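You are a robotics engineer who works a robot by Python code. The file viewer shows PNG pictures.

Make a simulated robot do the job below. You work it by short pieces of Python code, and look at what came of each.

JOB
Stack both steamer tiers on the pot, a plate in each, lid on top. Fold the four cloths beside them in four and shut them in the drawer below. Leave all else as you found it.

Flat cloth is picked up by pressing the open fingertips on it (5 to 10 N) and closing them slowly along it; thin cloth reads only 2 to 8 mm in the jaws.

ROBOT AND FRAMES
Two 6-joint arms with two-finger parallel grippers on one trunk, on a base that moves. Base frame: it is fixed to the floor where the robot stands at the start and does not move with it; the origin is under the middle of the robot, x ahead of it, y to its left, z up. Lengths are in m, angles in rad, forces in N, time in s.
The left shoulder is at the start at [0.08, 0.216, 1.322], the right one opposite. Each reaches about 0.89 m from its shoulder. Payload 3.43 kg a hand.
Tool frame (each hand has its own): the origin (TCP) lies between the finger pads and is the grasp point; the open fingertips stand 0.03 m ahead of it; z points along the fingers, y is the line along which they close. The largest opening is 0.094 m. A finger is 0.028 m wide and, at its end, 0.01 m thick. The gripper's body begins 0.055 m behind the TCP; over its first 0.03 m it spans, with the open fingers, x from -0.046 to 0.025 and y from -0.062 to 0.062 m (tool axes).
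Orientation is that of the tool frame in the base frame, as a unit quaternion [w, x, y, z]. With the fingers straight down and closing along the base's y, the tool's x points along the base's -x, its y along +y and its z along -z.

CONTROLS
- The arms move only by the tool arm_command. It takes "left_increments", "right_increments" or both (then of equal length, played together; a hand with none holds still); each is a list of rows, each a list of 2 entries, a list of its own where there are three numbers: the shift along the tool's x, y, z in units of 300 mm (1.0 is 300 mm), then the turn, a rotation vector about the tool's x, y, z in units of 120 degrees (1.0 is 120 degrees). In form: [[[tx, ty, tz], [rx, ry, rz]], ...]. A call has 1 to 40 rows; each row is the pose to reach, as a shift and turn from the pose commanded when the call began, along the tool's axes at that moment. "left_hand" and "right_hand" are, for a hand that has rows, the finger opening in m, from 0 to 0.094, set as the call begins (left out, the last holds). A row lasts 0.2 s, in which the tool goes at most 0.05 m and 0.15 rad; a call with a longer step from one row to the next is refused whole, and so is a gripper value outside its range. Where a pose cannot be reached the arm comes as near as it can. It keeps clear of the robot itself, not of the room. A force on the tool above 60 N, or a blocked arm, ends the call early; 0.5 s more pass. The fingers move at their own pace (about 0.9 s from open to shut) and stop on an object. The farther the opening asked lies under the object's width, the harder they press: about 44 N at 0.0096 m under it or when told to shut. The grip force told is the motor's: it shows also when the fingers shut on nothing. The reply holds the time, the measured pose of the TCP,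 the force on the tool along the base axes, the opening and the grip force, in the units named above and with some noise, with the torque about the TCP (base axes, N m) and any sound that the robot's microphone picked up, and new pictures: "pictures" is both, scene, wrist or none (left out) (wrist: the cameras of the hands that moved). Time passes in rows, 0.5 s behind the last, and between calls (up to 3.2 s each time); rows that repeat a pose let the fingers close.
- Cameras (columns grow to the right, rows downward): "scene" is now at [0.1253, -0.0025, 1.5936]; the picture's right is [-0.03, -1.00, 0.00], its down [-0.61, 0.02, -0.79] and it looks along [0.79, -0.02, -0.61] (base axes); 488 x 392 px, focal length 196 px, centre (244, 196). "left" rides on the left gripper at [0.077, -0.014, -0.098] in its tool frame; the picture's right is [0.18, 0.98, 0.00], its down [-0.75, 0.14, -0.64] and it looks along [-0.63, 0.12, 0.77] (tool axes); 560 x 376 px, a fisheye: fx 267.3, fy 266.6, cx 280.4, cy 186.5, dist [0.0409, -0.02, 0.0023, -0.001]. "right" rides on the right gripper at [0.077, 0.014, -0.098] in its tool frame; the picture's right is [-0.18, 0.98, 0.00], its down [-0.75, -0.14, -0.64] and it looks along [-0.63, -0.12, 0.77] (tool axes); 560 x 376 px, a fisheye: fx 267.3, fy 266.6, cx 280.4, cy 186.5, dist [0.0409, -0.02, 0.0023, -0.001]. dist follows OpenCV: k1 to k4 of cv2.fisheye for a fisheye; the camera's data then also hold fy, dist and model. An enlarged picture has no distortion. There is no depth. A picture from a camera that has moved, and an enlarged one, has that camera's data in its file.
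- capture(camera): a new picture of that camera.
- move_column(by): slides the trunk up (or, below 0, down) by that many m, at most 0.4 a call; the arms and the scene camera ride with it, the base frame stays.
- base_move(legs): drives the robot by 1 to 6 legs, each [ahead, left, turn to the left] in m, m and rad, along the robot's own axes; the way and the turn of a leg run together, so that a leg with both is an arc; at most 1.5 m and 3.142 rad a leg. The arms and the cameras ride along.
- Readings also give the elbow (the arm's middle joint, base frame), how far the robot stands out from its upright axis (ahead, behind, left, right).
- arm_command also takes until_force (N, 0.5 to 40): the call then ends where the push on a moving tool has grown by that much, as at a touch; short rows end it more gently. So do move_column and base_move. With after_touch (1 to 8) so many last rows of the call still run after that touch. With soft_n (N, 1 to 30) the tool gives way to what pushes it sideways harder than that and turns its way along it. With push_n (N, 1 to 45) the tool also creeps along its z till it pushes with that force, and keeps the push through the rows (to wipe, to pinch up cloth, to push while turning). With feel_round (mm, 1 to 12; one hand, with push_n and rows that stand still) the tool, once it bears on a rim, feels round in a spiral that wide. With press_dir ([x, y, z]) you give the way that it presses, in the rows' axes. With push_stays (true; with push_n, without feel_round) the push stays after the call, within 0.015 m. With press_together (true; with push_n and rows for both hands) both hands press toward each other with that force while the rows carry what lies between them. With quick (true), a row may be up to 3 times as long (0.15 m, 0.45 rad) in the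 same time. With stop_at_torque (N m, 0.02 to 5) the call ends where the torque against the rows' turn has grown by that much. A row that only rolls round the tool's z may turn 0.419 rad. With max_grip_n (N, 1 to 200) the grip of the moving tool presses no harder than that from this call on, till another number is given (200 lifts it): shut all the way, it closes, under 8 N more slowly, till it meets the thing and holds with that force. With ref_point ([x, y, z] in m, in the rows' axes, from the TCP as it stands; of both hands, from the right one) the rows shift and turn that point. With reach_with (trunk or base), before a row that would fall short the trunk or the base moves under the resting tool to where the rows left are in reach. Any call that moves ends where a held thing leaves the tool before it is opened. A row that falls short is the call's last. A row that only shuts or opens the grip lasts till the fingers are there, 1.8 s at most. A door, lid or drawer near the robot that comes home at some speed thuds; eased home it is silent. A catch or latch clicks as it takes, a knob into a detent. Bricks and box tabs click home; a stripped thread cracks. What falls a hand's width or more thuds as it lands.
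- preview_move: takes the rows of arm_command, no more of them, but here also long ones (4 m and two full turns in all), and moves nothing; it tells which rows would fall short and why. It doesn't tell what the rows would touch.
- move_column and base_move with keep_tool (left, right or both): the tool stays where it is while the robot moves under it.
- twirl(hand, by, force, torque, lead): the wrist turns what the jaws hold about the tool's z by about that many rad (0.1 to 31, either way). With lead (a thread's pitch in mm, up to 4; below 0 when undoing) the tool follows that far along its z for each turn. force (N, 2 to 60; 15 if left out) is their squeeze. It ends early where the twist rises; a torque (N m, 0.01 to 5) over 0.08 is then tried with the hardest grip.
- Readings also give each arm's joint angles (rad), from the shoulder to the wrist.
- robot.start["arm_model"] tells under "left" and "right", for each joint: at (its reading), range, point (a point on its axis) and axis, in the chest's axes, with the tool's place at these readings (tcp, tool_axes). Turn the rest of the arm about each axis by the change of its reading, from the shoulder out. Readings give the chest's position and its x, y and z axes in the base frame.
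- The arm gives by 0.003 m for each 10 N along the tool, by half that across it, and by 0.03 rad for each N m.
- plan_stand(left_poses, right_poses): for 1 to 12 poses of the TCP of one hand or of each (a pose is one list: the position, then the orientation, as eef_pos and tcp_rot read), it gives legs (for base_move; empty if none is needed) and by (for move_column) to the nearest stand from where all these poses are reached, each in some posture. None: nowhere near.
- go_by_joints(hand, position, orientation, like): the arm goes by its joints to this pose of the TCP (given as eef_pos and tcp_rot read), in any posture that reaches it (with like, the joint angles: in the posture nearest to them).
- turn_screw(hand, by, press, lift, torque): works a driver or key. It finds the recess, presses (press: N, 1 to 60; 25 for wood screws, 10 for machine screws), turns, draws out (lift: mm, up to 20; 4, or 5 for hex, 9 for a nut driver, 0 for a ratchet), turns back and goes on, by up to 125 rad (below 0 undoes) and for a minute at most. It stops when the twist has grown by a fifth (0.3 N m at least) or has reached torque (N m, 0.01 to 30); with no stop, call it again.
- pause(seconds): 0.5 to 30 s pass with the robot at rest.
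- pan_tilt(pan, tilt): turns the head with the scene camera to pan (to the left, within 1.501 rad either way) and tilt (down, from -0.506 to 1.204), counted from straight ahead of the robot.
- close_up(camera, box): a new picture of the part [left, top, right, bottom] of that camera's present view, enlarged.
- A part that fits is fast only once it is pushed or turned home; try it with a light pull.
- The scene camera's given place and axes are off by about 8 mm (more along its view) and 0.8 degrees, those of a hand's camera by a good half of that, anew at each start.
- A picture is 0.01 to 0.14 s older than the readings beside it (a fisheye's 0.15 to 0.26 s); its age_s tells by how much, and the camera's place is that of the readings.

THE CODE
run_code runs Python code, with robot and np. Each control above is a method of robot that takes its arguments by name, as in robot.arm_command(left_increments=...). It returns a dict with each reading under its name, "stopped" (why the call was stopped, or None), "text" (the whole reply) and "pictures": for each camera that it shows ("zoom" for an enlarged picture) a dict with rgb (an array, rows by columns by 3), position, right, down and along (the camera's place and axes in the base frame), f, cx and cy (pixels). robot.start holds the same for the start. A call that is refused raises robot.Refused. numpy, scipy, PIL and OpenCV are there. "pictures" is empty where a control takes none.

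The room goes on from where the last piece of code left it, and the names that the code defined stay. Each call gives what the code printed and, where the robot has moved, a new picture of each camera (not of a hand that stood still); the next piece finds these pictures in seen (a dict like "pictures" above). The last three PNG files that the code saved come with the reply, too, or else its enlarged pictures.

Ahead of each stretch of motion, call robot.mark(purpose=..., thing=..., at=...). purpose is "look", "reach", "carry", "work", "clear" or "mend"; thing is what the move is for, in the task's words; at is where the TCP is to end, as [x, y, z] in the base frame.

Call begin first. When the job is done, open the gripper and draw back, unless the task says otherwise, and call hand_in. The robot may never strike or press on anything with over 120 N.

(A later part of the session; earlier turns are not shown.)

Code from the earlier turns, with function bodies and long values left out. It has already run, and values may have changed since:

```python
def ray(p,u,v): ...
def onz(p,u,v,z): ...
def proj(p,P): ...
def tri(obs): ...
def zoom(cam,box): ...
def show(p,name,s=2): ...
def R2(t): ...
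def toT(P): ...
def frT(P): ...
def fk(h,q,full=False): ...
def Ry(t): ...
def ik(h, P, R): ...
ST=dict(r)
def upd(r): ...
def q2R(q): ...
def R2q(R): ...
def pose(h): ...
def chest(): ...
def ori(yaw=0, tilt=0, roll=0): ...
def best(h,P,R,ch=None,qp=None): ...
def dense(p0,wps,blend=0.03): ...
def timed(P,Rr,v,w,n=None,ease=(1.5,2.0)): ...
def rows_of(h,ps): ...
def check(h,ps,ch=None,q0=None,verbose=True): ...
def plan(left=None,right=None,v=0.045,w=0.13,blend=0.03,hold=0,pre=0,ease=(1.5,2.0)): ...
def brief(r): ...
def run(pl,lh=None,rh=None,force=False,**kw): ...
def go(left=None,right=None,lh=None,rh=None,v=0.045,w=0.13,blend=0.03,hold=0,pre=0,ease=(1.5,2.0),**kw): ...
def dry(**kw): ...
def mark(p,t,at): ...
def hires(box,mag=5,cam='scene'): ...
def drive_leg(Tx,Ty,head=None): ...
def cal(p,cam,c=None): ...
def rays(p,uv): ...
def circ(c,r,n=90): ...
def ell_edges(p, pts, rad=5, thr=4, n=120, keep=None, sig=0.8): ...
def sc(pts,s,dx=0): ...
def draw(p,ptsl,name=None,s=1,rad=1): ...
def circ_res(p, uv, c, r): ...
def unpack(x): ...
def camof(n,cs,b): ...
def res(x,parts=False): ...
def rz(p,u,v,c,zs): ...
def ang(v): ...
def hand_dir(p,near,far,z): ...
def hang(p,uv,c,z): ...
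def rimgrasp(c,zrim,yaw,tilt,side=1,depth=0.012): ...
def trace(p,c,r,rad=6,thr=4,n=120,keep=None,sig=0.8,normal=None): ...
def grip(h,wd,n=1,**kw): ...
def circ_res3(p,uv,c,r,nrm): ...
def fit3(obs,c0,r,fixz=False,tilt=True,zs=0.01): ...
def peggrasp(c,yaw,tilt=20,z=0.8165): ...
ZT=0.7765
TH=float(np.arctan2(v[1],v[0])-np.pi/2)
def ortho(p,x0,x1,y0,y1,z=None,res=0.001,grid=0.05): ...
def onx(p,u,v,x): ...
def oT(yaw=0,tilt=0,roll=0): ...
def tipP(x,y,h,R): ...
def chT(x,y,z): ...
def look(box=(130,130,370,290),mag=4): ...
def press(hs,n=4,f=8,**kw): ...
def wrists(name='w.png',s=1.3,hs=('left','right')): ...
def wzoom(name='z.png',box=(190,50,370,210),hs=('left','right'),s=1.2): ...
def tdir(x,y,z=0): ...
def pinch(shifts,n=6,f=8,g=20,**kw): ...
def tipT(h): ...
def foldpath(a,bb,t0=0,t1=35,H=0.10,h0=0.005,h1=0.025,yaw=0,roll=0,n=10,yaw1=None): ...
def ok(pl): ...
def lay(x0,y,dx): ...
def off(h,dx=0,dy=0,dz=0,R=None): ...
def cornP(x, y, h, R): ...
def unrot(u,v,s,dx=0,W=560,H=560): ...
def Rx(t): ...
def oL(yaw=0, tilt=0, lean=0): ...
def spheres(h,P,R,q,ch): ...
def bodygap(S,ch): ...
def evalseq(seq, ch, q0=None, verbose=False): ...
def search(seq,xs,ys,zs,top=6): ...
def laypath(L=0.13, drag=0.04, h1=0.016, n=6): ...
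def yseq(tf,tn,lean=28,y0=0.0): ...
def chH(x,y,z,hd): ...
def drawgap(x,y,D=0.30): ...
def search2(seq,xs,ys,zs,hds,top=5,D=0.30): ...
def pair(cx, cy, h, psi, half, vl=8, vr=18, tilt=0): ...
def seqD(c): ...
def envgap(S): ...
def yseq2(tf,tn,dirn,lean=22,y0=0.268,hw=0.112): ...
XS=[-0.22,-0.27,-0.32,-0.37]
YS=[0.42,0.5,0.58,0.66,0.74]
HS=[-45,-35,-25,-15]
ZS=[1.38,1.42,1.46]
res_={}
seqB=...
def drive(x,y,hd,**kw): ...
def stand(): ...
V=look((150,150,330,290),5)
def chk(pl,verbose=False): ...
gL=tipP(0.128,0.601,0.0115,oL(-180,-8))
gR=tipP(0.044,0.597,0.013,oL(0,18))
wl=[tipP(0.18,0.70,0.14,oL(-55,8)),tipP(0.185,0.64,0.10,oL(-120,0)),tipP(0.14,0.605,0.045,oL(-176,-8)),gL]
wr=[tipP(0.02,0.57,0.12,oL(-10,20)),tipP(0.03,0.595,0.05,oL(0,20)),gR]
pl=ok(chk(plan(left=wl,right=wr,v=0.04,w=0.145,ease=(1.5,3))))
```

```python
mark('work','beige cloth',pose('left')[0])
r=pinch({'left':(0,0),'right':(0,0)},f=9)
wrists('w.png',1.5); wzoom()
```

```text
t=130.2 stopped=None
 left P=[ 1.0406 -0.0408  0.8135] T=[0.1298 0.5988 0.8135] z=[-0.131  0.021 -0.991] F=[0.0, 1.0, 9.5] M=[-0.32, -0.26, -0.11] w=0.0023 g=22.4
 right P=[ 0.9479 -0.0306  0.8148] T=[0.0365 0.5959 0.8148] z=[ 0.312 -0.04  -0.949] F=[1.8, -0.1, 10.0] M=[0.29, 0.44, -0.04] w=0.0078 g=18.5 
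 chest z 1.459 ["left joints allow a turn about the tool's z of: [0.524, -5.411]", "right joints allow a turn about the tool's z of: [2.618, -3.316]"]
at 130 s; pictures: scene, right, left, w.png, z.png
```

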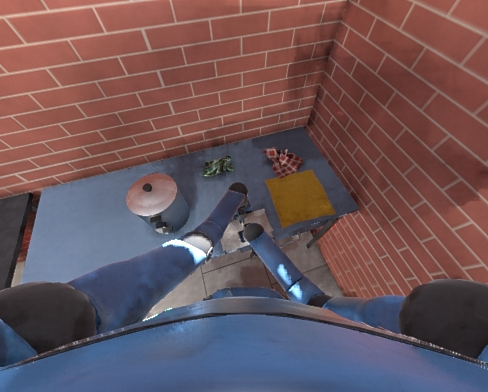

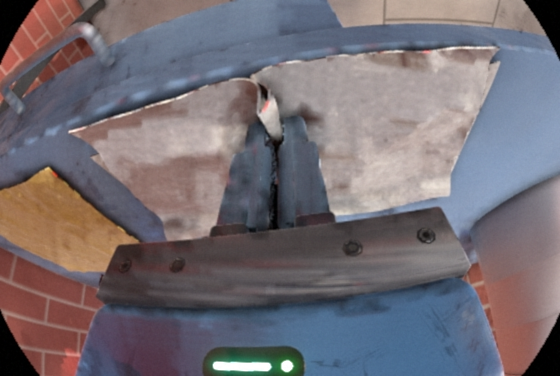

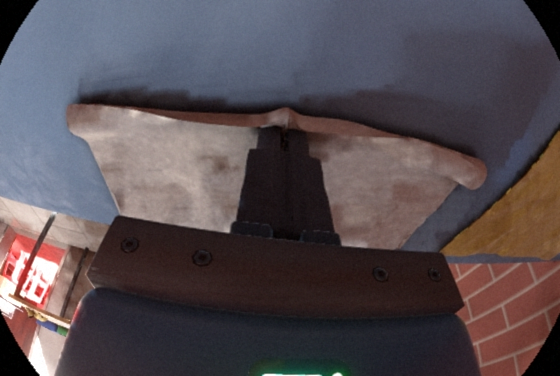

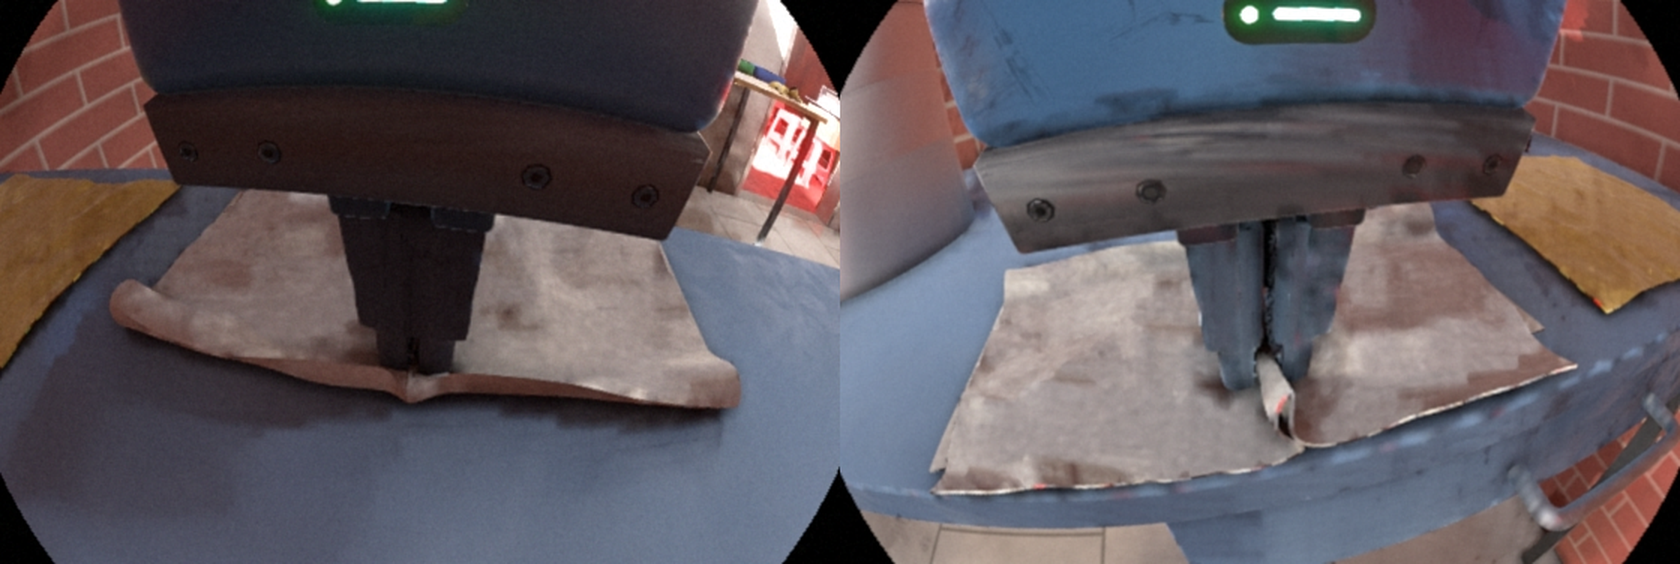

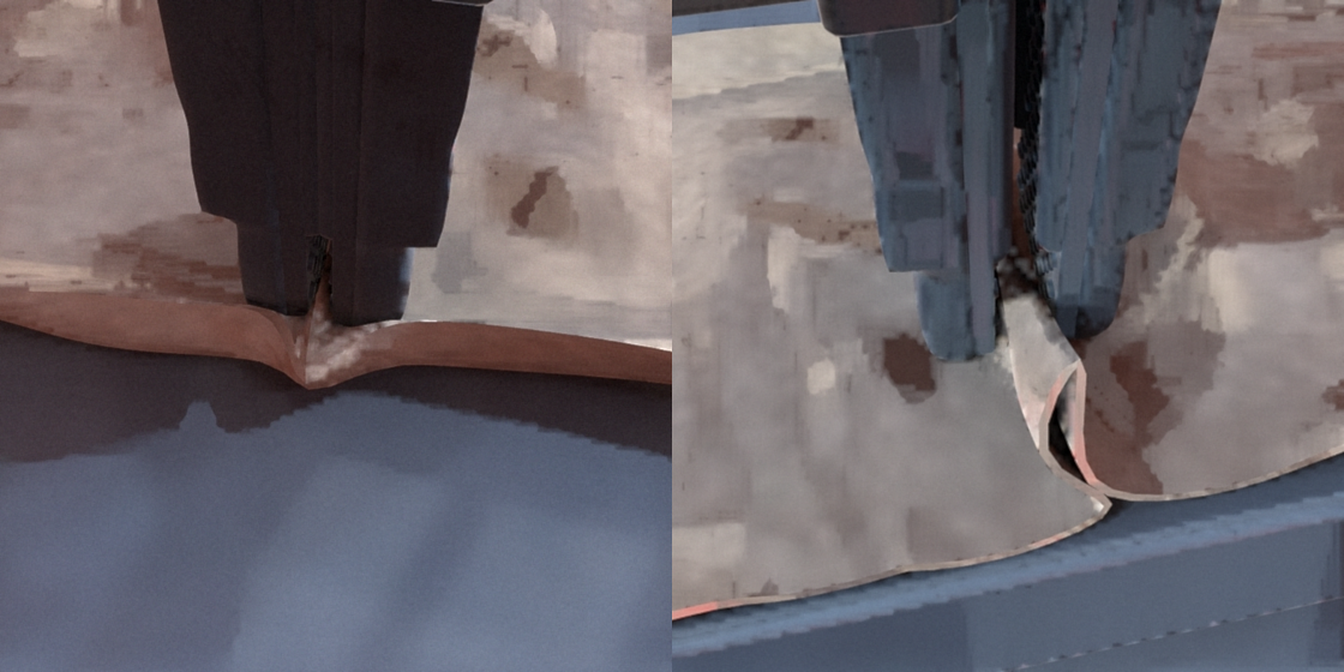

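```python
mark('work','beige cloth',off('left',0.02,0,0.145)[0])
pl=ok(chk(plan(left=[off('left',0,0,0.06),off('left',0.025,0,0.145,oL(-180,-5))],right=[off('right',0,0,0.06),off('right',0.025,0,0.145,oL(0,21))],v=0.025,ease=(2,2),hold=1)))
r=run(pl,max_grip_n=200)
V=look((190,170,300,270),6); show(V,'a.png',1.4)
a=[zoom(h,(100,0,460,200)) for h in('left','right')]; show(np.hstack([np.rot90(p['rgb'],2) for p in a]),'z.png',1.3)
```

```text
joint margin, arm gap, room gap, body gap [0.178 0.026 0.089 0.038]
left rows 9 min margin 0.178 at 7, max joint step 0.12 end q [-0.38  0.4   0.    1.36  0.06 -1.83 -2.44]
right rows 9 min margin 0.494 at 7, max joint step 0.09 end q [-0.59 -0.02  0.    1.89 -0.1  -1.51  0.27]
t=132.4 stopped=None
 left P=[ 1.0659 -0.0429  0.9545] T=[0.1551 0.6003 0.9545] z=[-0.091  0.008 -0.996] F=[-1.0, -0.5, -0.4] M=[0.17, -0.16, 0.02] w=0.0021 g=44.4
 right P=[ 0.9732 -0.0343  0.9553] T=[0.0621 0.5958 0.9553] z=[ 0.344 -0.053 -0.938] F=[0.9, -0.9, -1.4] M=[0.07, -0.04, -0.14] w=0.0031 g=43.3 
 chest z 1.4589 ["left joints allow a turn about the tool's z of: [0.524, -5.411]", "right joints allow a turn about the tool's z of: [2.618, -3.142]"]
at 134 s; pictures: scene, right, left, a.png, z.png
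```

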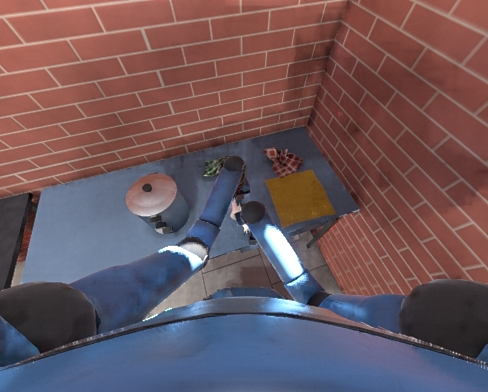

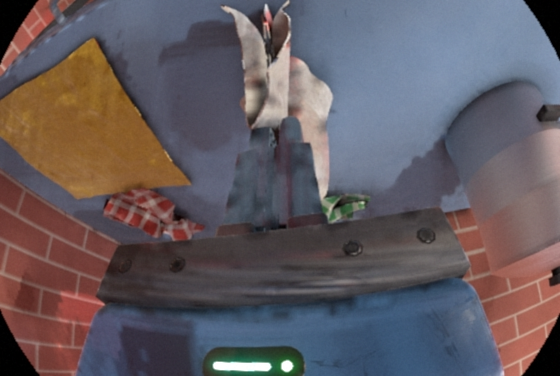

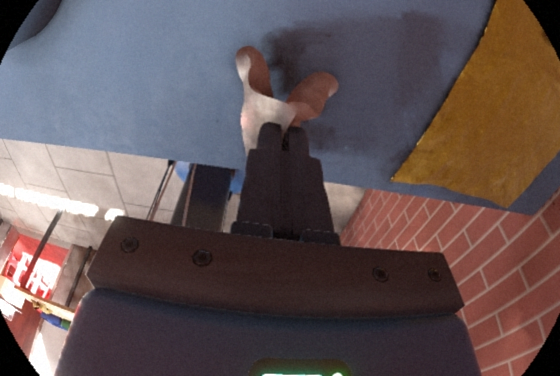

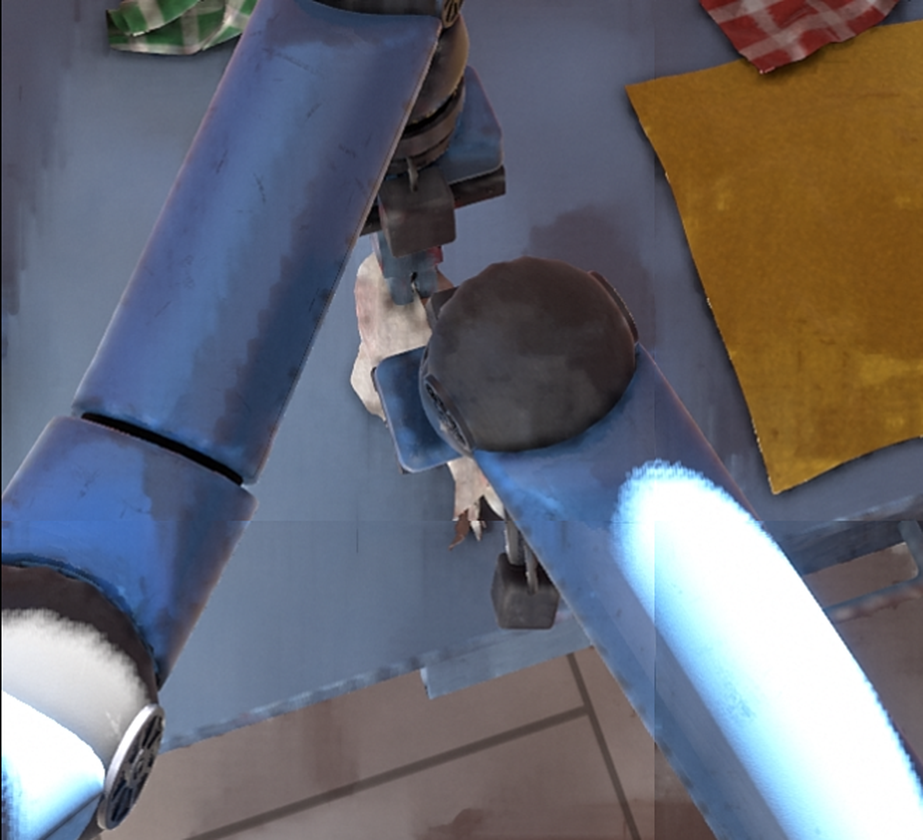

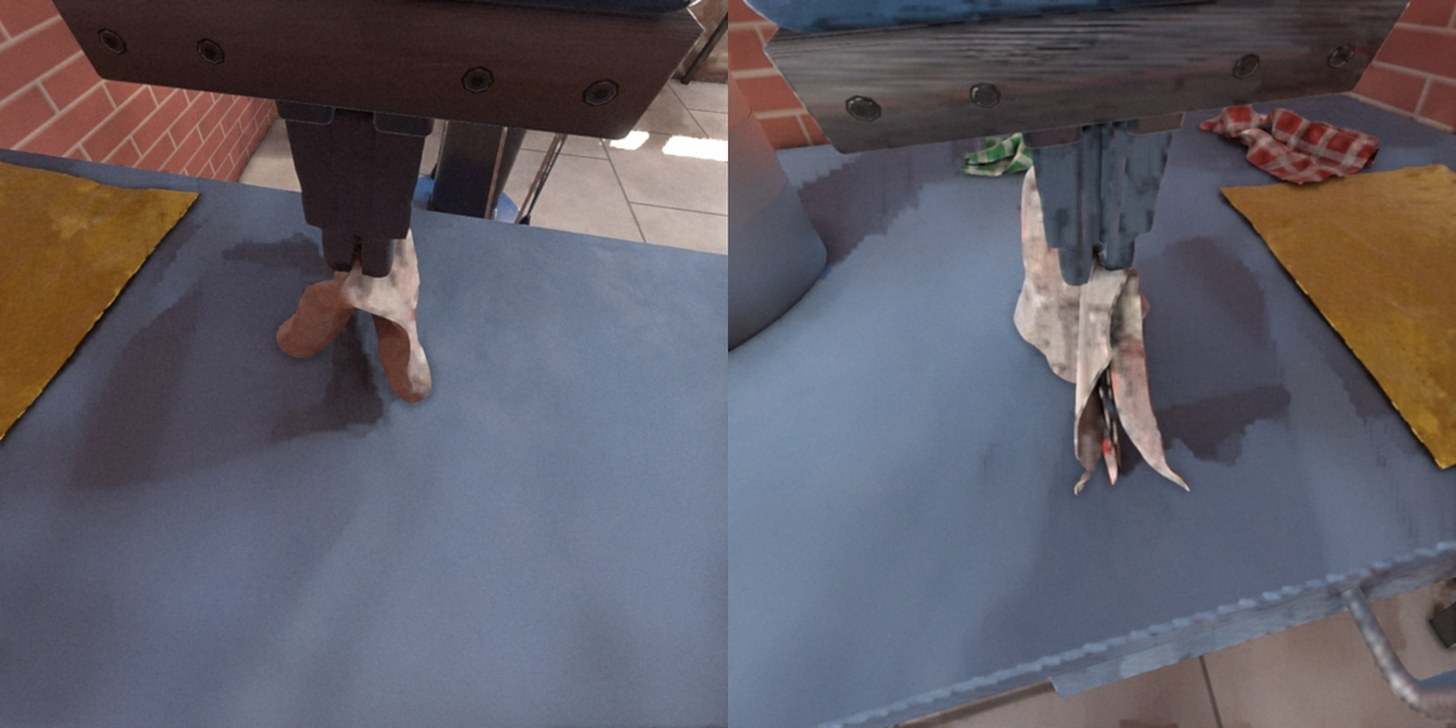

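```python
def hands_now():
    a,b=tipT('left'),tipT('right'); d=a[:2]-b[:2]; return (a+b)/2-[0,0,ZT],np.linalg.norm(d)/2,ang(d)
c,hw,ps=hands_now(); print(c,hw,ps)
def wp(seq): return {h:[d[h] for d in seq] for h in('left','right')}
hw2=hw+0.0005
rot=[pair(0.115+0.09*s,0.598+0.077*s**1.5,0.15+0.012*np.sin(np.pi*s*0.9),ps+(90-ps)*s,hw2,5,21) for s in np.linspace(0,1,7)[1:]]
lay_=[pair(0.205-d*1.08,0.675,h+0.004,90,hw2,5,21,24*f) for d,h,f in laypath()[1:]]
pl=plan(**wp(rot),v=0.03,w=0.13,blend=0.01,ease=(2,3),hold=1); chk(pl); ok(pl)
print(evalseq(lay_,chest()))
mark('work','beige cloth',lay_[-1]['left'][0])
r=run(pl)
a=[zoom(h,(100,0,460,200)) for h in('left','right')]; show(np.hstack([np.rot90(p['rgb'],2) for p in a]),'z.png',1.2)
V=look((170,160,300,270),6); show(V,'a.png',1.4)
```

```text
[0.1124 0.5979 0.1494] 0.03996662611234745 3.2441889896421783
joint margin, arm gap, room gap, body gap [0.168 0.03  0.028 0.038]
[0.2825 0.0399 0.0489 0.0369]
left rows 16 min margin 0.168 at 6, max joint step 0.11 end q [-0.09  0.27  0.    1.56  0.08 -1.8  -1.15]
right rows 16 min margin 0.401 at 10, max joint step 0.16 end q [-0.4   0.58  0.    1.04  0.36 -1.58 -1.47]
t=138.2 stopped=None
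 left P=[1.1321 0.0667 0.9604] T=[0.2052 0.7181 0.9604] z=[-0.015 -0.077 -0.997] F=[-0.5, -0.6, 0.9] M=[-0.2, -0.17, -0.08] w=0.0020 g=43.7
 right P=[ 1.1184 -0.0271  0.9584] T=[0.2049 0.6234 0.9584] z=[ 0.057  0.356 -0.933] F=[2.1, 2.1, 0.5] M=[-0.31, 0.18, 0.25] w=0.0030 g=43.6 
 chest z 1.4589 ["left joints allow a turn about the tool's z of: [1.745, -4.014]", "right joints allow a turn about the tool's z of: [4.363, -1.396]"]
at 139 s; pictures: scene, right, left, z.png, a.png
```

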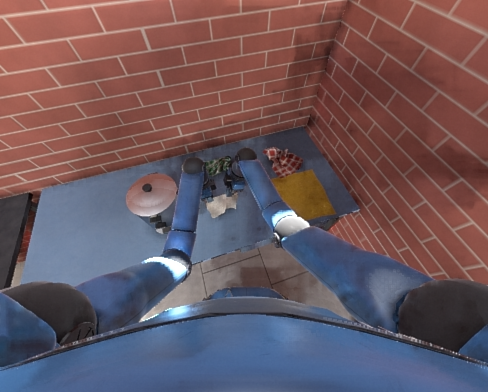

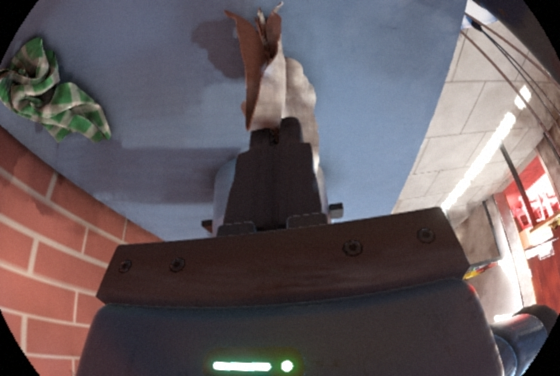

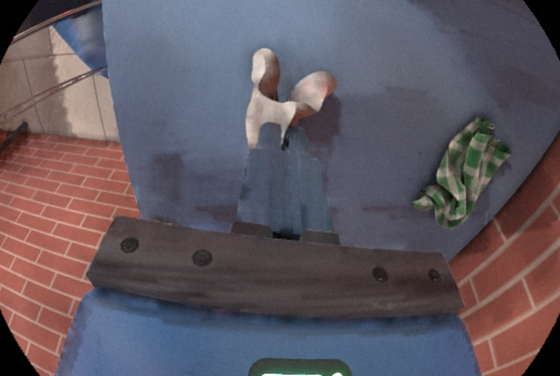

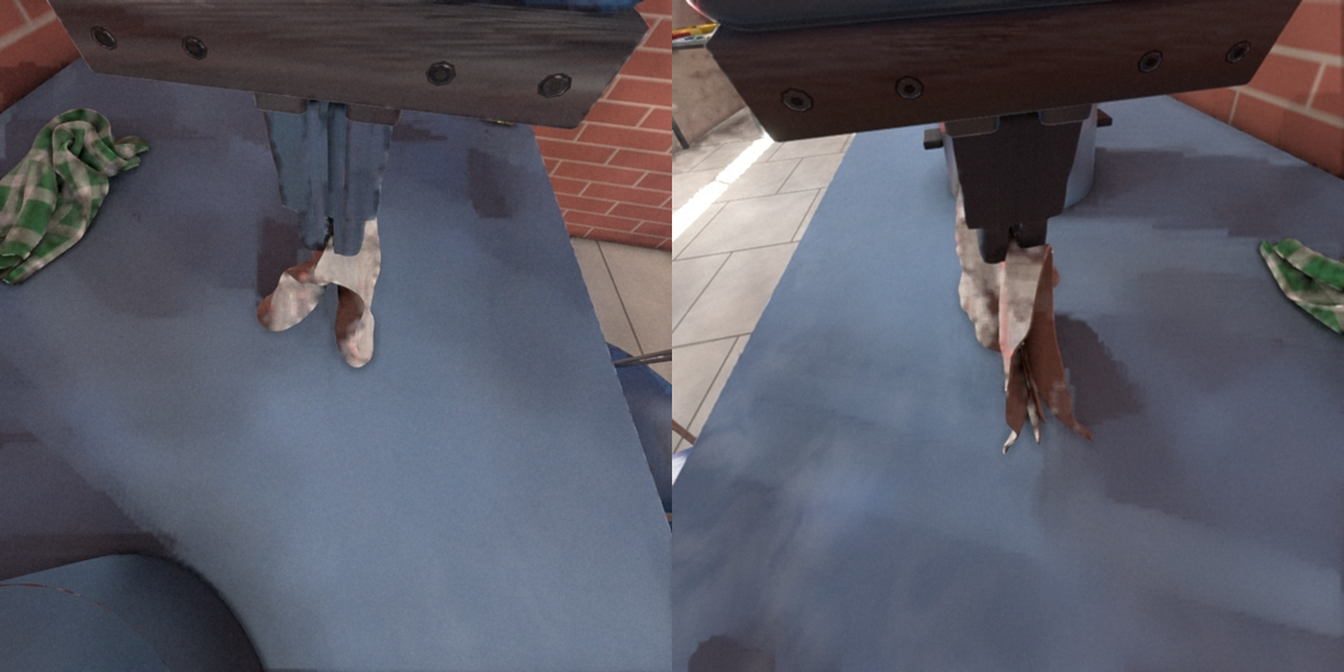

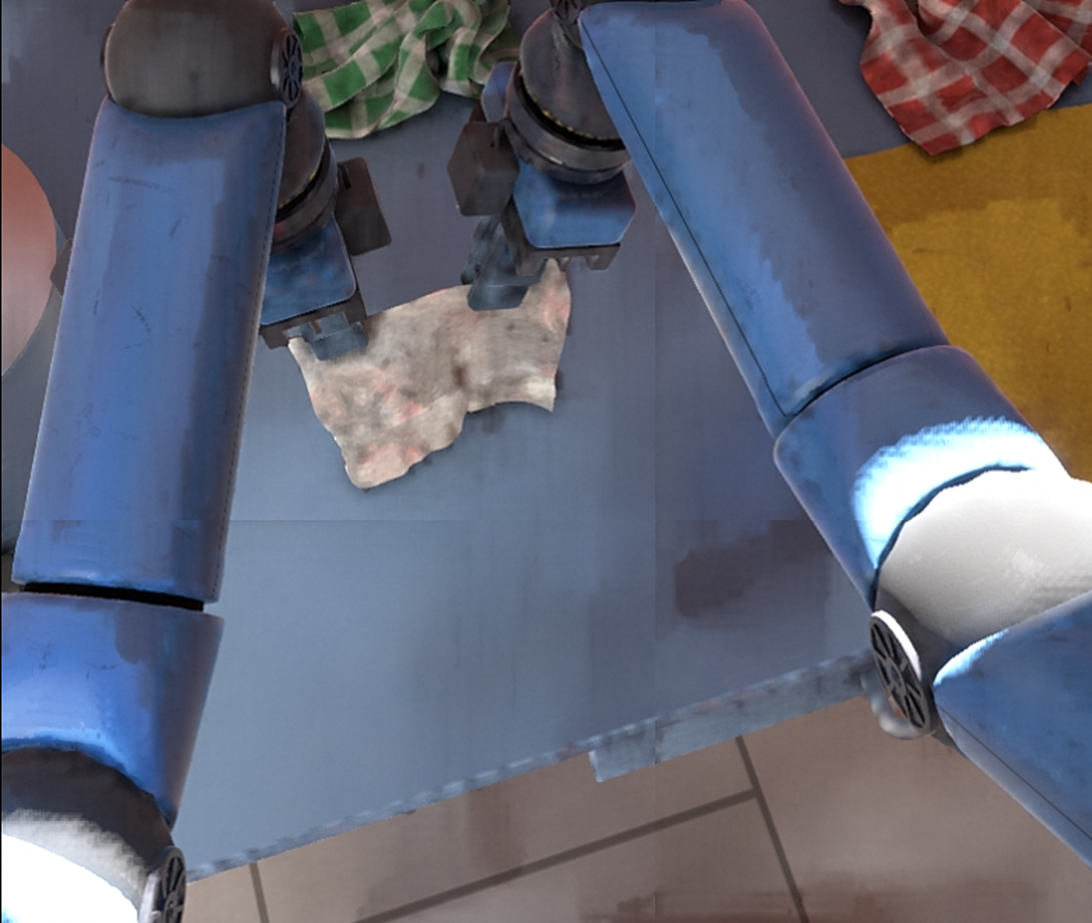

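```python
lay_=[pair(0.205-d*0.98,0.675,h+0.003,90,hw2,5+4*f,21-6*f,24*f) for d,h,f in laypath()[1:]]
pl=ok(chk(plan(**wp(lay_),v=0.022,blend=0.01,ease=(2,2.5),hold=1)))
r=run(pl)
a=[zoom(h,(100,0,460,200)) for h in('left','right')]; show(np.hstack([np.rot90(p['rgb'],2) for p in a]),'z.png',1.2)
V=look((180,190,300,280),6); show(V,'a.png',1.4)
```

```text
joint margin, arm gap, room gap, body gap [0.215 0.035 0.031 0.036]
left rows 14 min margin 0.215 at 0, max joint step 0.10 end q [-0.5  -0.34  0.    1.72 -0.22 -0.99 -0.71]
right rows 14 min margin 0.433 at 0, max joint step 0.10 end q [-0.56 -0.13  0.    1.54  0.19 -0.94 -1.46]
t=141.7 stopped=None
 left P=[0.9554 0.0925 0.8226] T=[0.0267 0.7188 0.8226] z=[ 0.373 -0.218 -0.902] F=[1.7, 1.2, 1.8] M=[-0.14, 0.28, -0.25] w=0.0020 g=44.0
 right P=[0.9426 0.0005 0.8216] T=[0.0269 0.626  0.8216] z=[ 0.425  0.208 -0.881] F=[2.1, 2.3, 1.1] M=[-0.3, 0.37, 0.13] w=0.0030 g=44.0 
 chest z 1.4589 ["left joints allow a turn about the tool's z of: [2.269, -3.665]", "right joints allow a turn about the tool's z of: [4.363, -1.396]"]
at 142 s; pictures: scene, right, left, z.png, a.png
```

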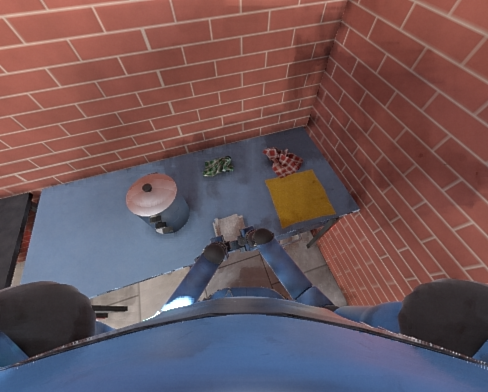

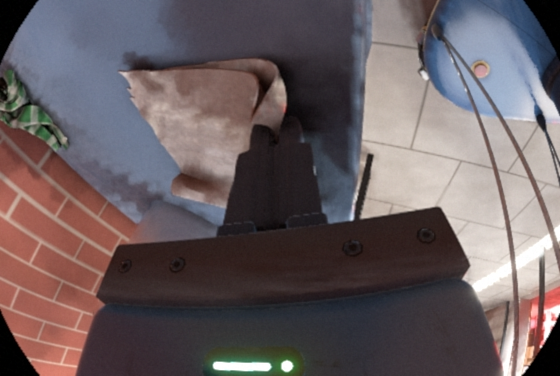

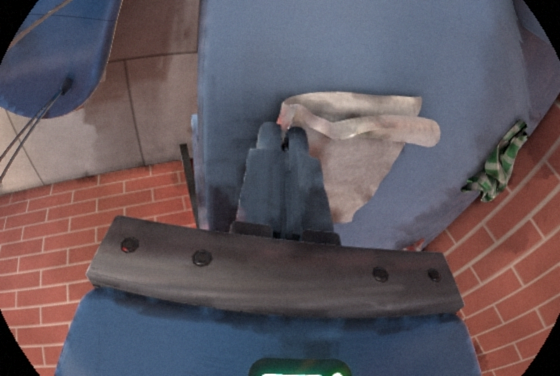

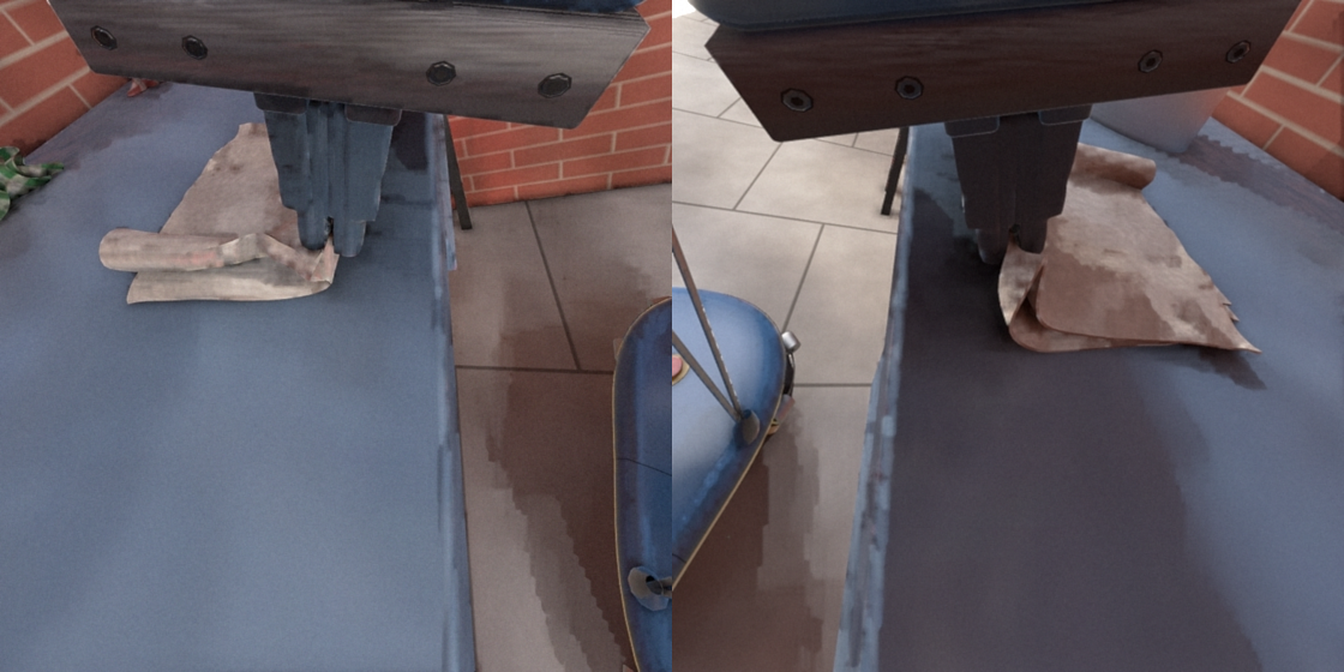

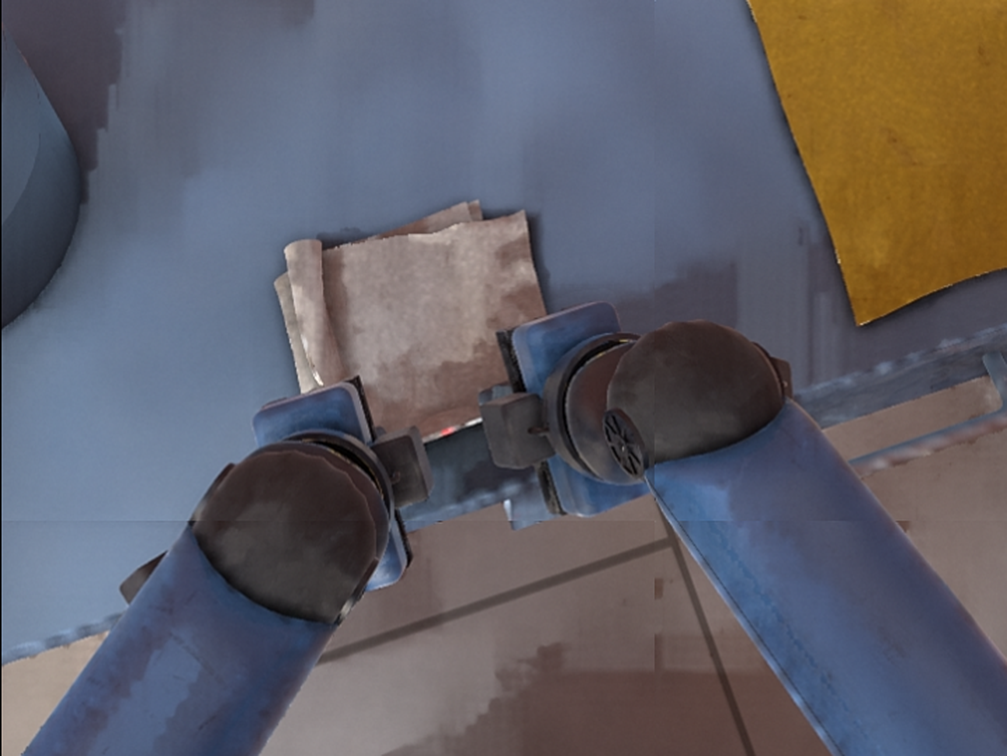

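```python
s1=[pair(0.028,0.675,0.019,90,hw2,9,15,42)]
r=run(ok(chk(plan(**wp(s1),v=0.02,w=0.11))))
s2=[pair(0.005,0.675,0.034,90,hw2+0.002,9,15,42),pair(-0.005,0.675,0.075,90,hw2+0.02,6,10,32),pair(0.03,0.66,0.17,90,0.10,0,0,12)]
mark('clear','beige cloth',s2[-1]['left'][0])
r=run(ok(chk(plan(**wp(s2),v=0.035,pre=2,ease=(3,2)))),lh=0.02,rh=0.02)
V=look((180,190,300,280),6); show(V,'a.png',1.4); show(ortho(V,-0.06,0.22,0.50,0.80,z=ZT+0.008,res=0.0005,grid=0.02),'b.png',1)
```

```text
joint margin, arm gap, room gap, body gap [0.75  0.035 0.068 0.021]
left rows 5 min margin 0.750 at 4, max joint step 0.19 end q [-0.79 -0.4   0.    1.63 -0.76 -0.85 -0.12]
right rows 5 min margin 0.878 at 4, max joint step 0.14 end q [-0.63 -0.27  0.    1.53  0.09 -0.49 -1.41]
t=143.1 stopped=None
 left P=[0.9374 0.0963 0.818 ] T=[0.0083 0.7201 0.818 ] z=[ 0.636 -0.245 -0.732] F=[0.8, -0.9, 1.6] M=[0.06, 0.33, -0.01] w=0.0020 g=44.3
 right P=[0.9245 0.0043 0.8174] T=[0.0085 0.6272 0.8174] z=[ 0.674  0.161 -0.721] F=[3.5, -0.4, -0.4] M=[0.11, 0.31, 0.37] w=0.0029 g=44.7 
 chest z 1.4589 ["left joints allow a turn about the tool's z of: [2.793, -3.142]", "right joints allow a turn about the tool's z of: [4.363, -1.571]"]
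joint margin, arm gap, room gap, body gap [0.242 0.033 0.068 0.013]
left rows 11 min margin 0.242 at 10, max joint step 0.20 end q [-0.37 -0.29  0.    2.22 -0.13 -1.77 -0.93]
right rows 11 min margin 0.263 at 10, max joint step 0.23 end q [-0.49 -0.05  0.    2.   -0.04 -1.74 -1.4 ]
t=147.1 stopped=None
 left P=[0.9588 0.1332 0.975 ] T=[0.0243 0.7596 0.975 ] z=[ 0.209 -0.029 -0.977] F=[1.1, -1.1, 1.4] M=[0.09, 0.13, -0.05] w=0.0200 g=0.1
 right P=[ 0.9305 -0.0648  0.9756] T=[0.0241 0.5596 0.9756] z=[ 0.215 -0.032 -0.976] F=[3.4, 1.6, -0.4] M=[-0.19, 0.45, -0.09] w=0.0199 g=0.1 
 chest z 1.4589 ["left joints allow a turn about the tool's z of: [1.92, -3.84]", "right joints allow a turn about the tool's z of: [4.363, -1.571]"]
at 147 s; pictures: scene, right, left, a.png, b.png
```

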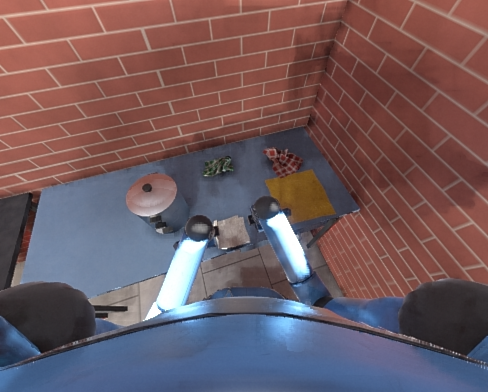

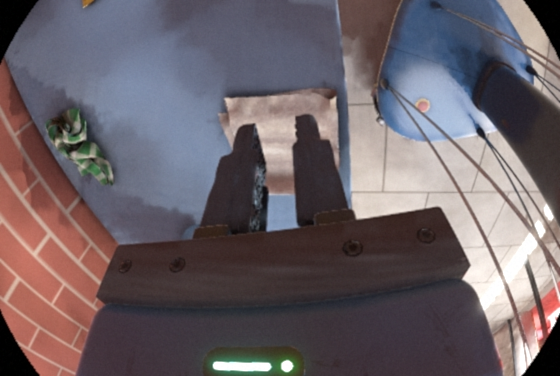

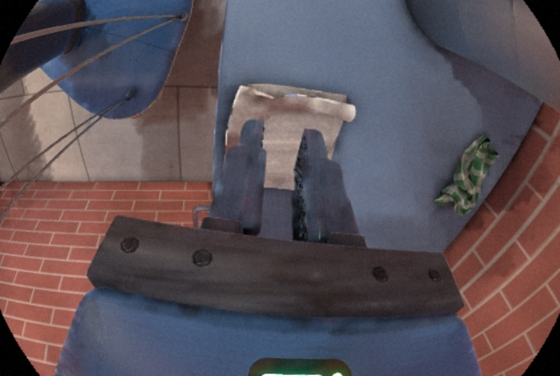

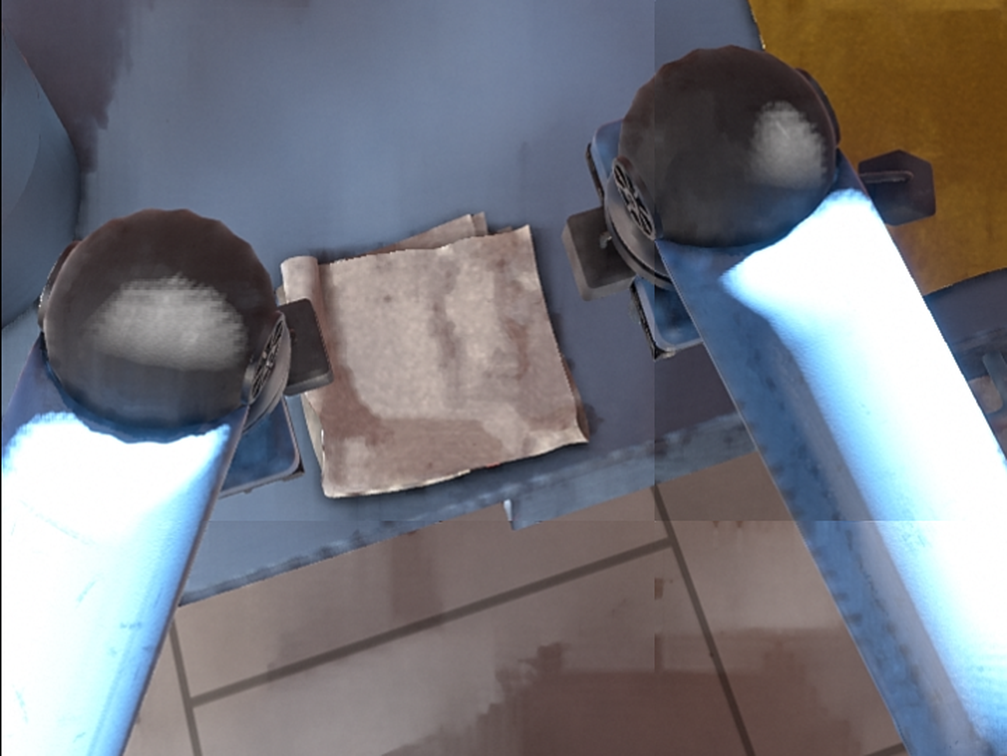

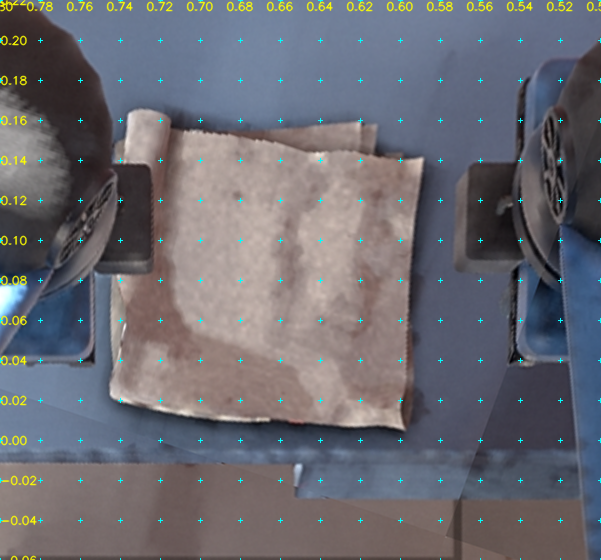

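```python
def yseq3(tf=20,tn=10,y0=0.09):
    s=[{'left':tipP(0.268,0.2605,0.009,oL(0,tf)),'right':tipP(0.047,0.275,0.007,oL(0,tn))}]
    for d,h,f in laypath()[::2]+laypath()[-1:]:
        s.append({'left':tipP(0.268,y0+d,h+0.004,oL(0,tf,24*f)),'right':tipP(0.047,y0+d,h+0.004,oL(0,tn,24*f))})
    s.append({'left':tipP(0.268,y0+0.18,0.02,oL(0,tf,38)),'right':tipP(0.047,y0+0.18,0.02,oL(0,tn,38))})
    return s
_=search2(yseq3(),[-0.22,-0.25,-0.28,-0.31],[0.42,0.46,0.5,0.54,0.58],[1.459],[-45,-35,-25,-15],6,D=0)
_=search2(yseq3(),[-0.22,-0.25,-0.28,-0.31],[0.42,0.46,0.5,0.54,0.58],[1.42],[-45,-35,-25,-15],4,D=0)
```

```text
(-0.25, 0.5, 1.459, -35, array([ 0.266,  0.033,  0.049, -0.   ]))
(-0.28, 0.5, 1.459, -35, array([ 0.188,  0.028,  0.049, -0.   ]))
(-0.25, 0.54, 1.459, -45, array([ 0.303,  0.038,  0.049, -0.003]))
(-0.25, 0.42, 1.459, -15, array([ 0.278,  0.016,  0.049, -0.003]))
(-0.25, 0.46, 1.459, -25, array([ 0.259,  0.026,  0.049, -0.004]))
(-0.22, 0.54, 1.459, -45, array([ 0.278,  0.045,  0.049, -0.005]))
(-0.22, 0.58, 1.42, -45, array([0.176, 0.05 , 0.049, 0.008]))
(-0.22, 0.54, 1.42, -35, array([0.132, 0.044, 0.049, 0.006]))
(-0.25, 0.58, 1.42, -45, array([0.083, 0.043, 0.049, 0.01 ]))
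(-0.22, 0.5, 1.42, -25, array([0.118, 0.036, 0.049, 0.004]))
at 147 s; pictures: none, as the robot has not moved
```

```python
print(evalseq(yseq3(),chH(-0.255,0.51,1.459,-35),verbose=True))
mark('reach','yellow cloth',frT([0.12,0.41,0.975]))
r=drive(-0.255,0.51,-35)
V=look((150,150,330,290),5); show(ortho(V,-0.06,0.62,-0.05,0.8),'b.png',1)
```

```text
[0.705 0.054 0.073 0.04 ] {'left': [-0.37, 0.36, 0.0, 0.92, -0.32, -1.11, 1.1], 'right': [-0.57, -0.08, 0.0, 1.52, 0.01, -1.27, -0.04]}
[0.236 0.062 0.065 0.056] {'left': [-0.53, 0.89, 0.0, 0.45, -0.34, -1.21, 1.24], 'right': [-0.06, 0.07, 0.0, 1.82, 0.09, -1.74, -0.53]}
[0.409 0.062 0.139 0.043] {'left': [-0.46, 0.51, 0.0, 1.05, -0.26, -1.29, 1.13], 'right': [-0.28, -0.05, 0.0, 1.85, -0.06, -1.6, -0.34]}
[0.517 0.056 0.152 0.043] {'left': [-0.37, 0.29, 0.0, 1.27, -0.17, -1.18, 1.06], 'right': [-0.53, -0.1, 0.0, 1.79, -0.22, -1.49, -0.1]}
[0.615 0.046 0.099 0.025] {'left': [-0.28, 0.16, 0.0, 1.28, -0.07, -0.95, 0.99], 'right': [-0.74, -0.08, 0.0, 1.6, -0.38, -1.39, 0.14]}
[0.664 0.043 0.069 0.018] {'left': [-0.24, 0.13, 0.0, 1.22, -0.01, -0.82, 0.93], 'right': [-0.82, -0.05, 0.0, 1.47, -0.45, -1.34, 0.26]}
[0.578 0.034 0.049 0.003] {'left': [-0.14, 0.04, 0.0, 1.24, 0.35, -0.59, 0.65], 'right': [-0.98, 0.02, 0.0, 1.29, -0.69, -1.43, 0.45]}
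[0.2363 0.034  0.0486 0.0033]
t=149.8 stopped=None
 left P=[ 0.9975 -0.2077  0.9744] T=[0.1106 0.4275 0.9744] z=[ 0.19  -0.089 -0.978] F=[1.0, 1.3, 0.0] M=[-0.24, 0.03, 0.04] w=0.0200 g=0.0
 right P=[ 0.912  -0.3886  0.9752] T=[0.0514 0.2364 0.9752] z=[ 0.194 -0.096 -0.976] F=[1.7, -1.0, -0.2] M=[0.19, 0.22, 0.04] w=0.0199 g=0.1 
 chest z 1.459 
stand [ -0.2555   0.5114 -35.1159]
at 150 s; pictures: scene, right, left, b.png
```

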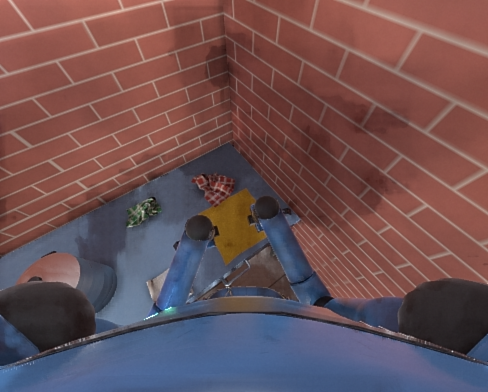

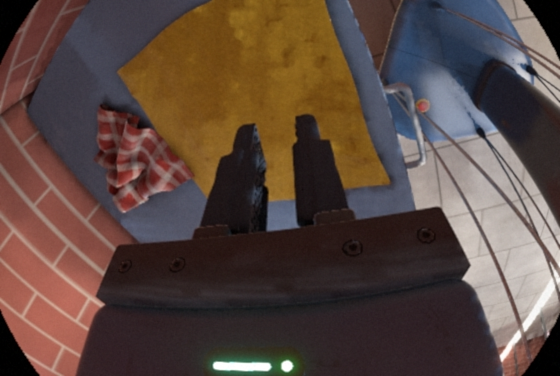

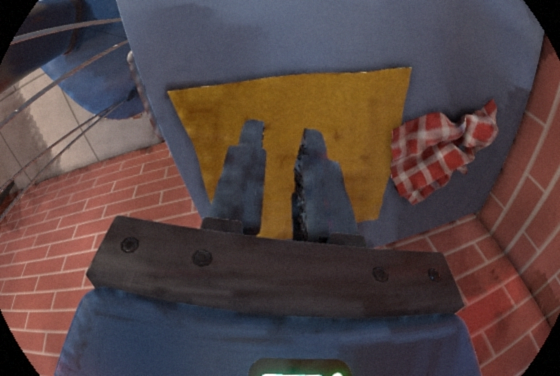

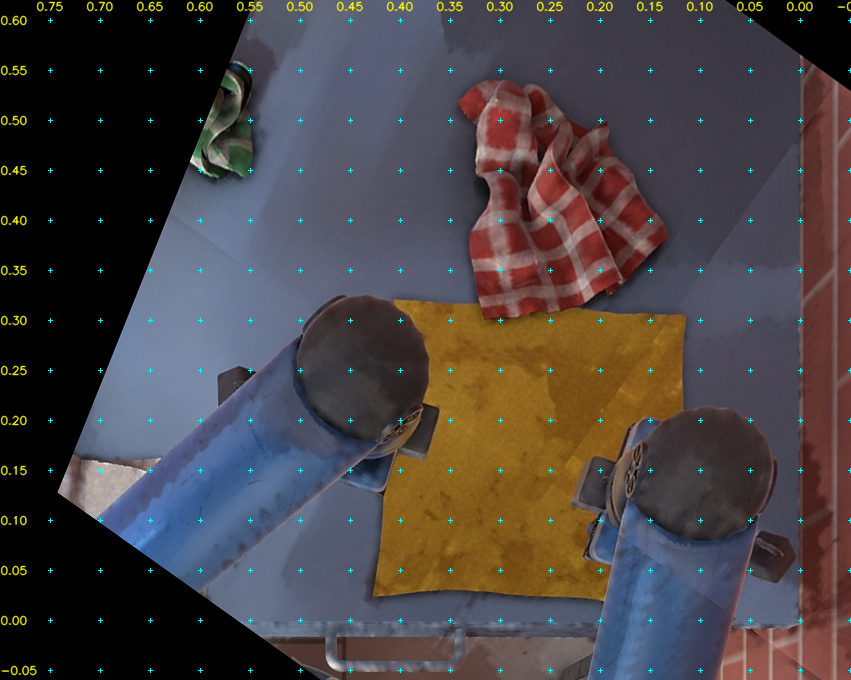

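```python
gL=tipP(0.270,0.263,0.0125,oL(-4,18)); gR=tipP(0.052,0.279,0.0105,oL(-4,8))
wl=[tipP(0.22,0.31,0.11,oL(-50,18)),tipP(0.265,0.265,0.045,oL(-6,18)),gL]; wr=[tipP(0.05,0.26,0.11,oL(20,10)),tipP(0.052,0.279,0.04,oL(-3,8)),gR]
mark('reach','yellow cloth',gL[0])
r=run(ok(chk(plan(left=wl,right=wr,v=0.04,w=0.145,ease=(1.5,3)))),lh=0.036,rh=0.036)
r=press(['left','right'],4,8); print(tipT('left'),tipT('right'))
wrists('w.png',1.3)
```

```text
joint margin, arm gap, room gap, body gap [0.258 0.042 0.081 0.039]
left rows 16 min margin 0.258 at 0, max joint step 0.14 end q [-0.35  0.37  0.    0.93 -0.28 -1.13  0.99]
right rows 16 min margin 0.278 at 0, max joint step 0.12 end q [-0.58 -0.04  0.    1.5   0.   -1.32  0.04]
t=154.1 stopped=None
 left P=[ 1.123  -0.3904  0.8174] T=[0.2605 0.2643 0.8174] z=[ 0.309 -0.045 -0.95 ] F=[1.4, -0.4, 2.5] M=[-0.06, 0.29, -0.03] w=0.0360 g=0.0
 right P=[ 0.9129 -0.3448  0.8173] T=[0.0461 0.2799 0.8173] z=[ 0.14  -0.019 -0.99 ] F=[1.0, 0.6, -1.5] M=[-0.01, 0.09, 0.17] w=0.0359 g=0.0 
 chest z 1.4589 ["left joints allow a turn about the tool's z of: [4.014, -1.92]", "right joints allow a turn about the tool's z of: [2.967, -2.967]"]
t=155.1 stopped=None
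 left P=[ 1.1238 -0.3906  0.8148] T=[0.2613 0.2642 0.8148] z=[ 0.309 -0.049 -0.95 ] F=[1.4, 1.4, 4.6] M=[-0.35, 0.06, -0.04] w=0.0359 g=0.1
 right P=[ 0.9149 -0.3449  0.8131] T=[0.0481 0.2801 0.8131] z=[ 0.14  -0.025 -0.99 ] F=[-2.0, -0.3, 9.9] M=[-0.2, 0.24, 0.07] w=0.0360 g=0.3 
 chest z 1.4592 ["left joints allow a turn about the tool's z of: [4.014, -1.92]", "right joints allow a turn about the tool's z of: [2.967, -2.967]"]
[0.2707 0.2641 0.7863] [0.0523 0.28   0.7834]
at 155 s; pictures: scene, right, left, w.png
```

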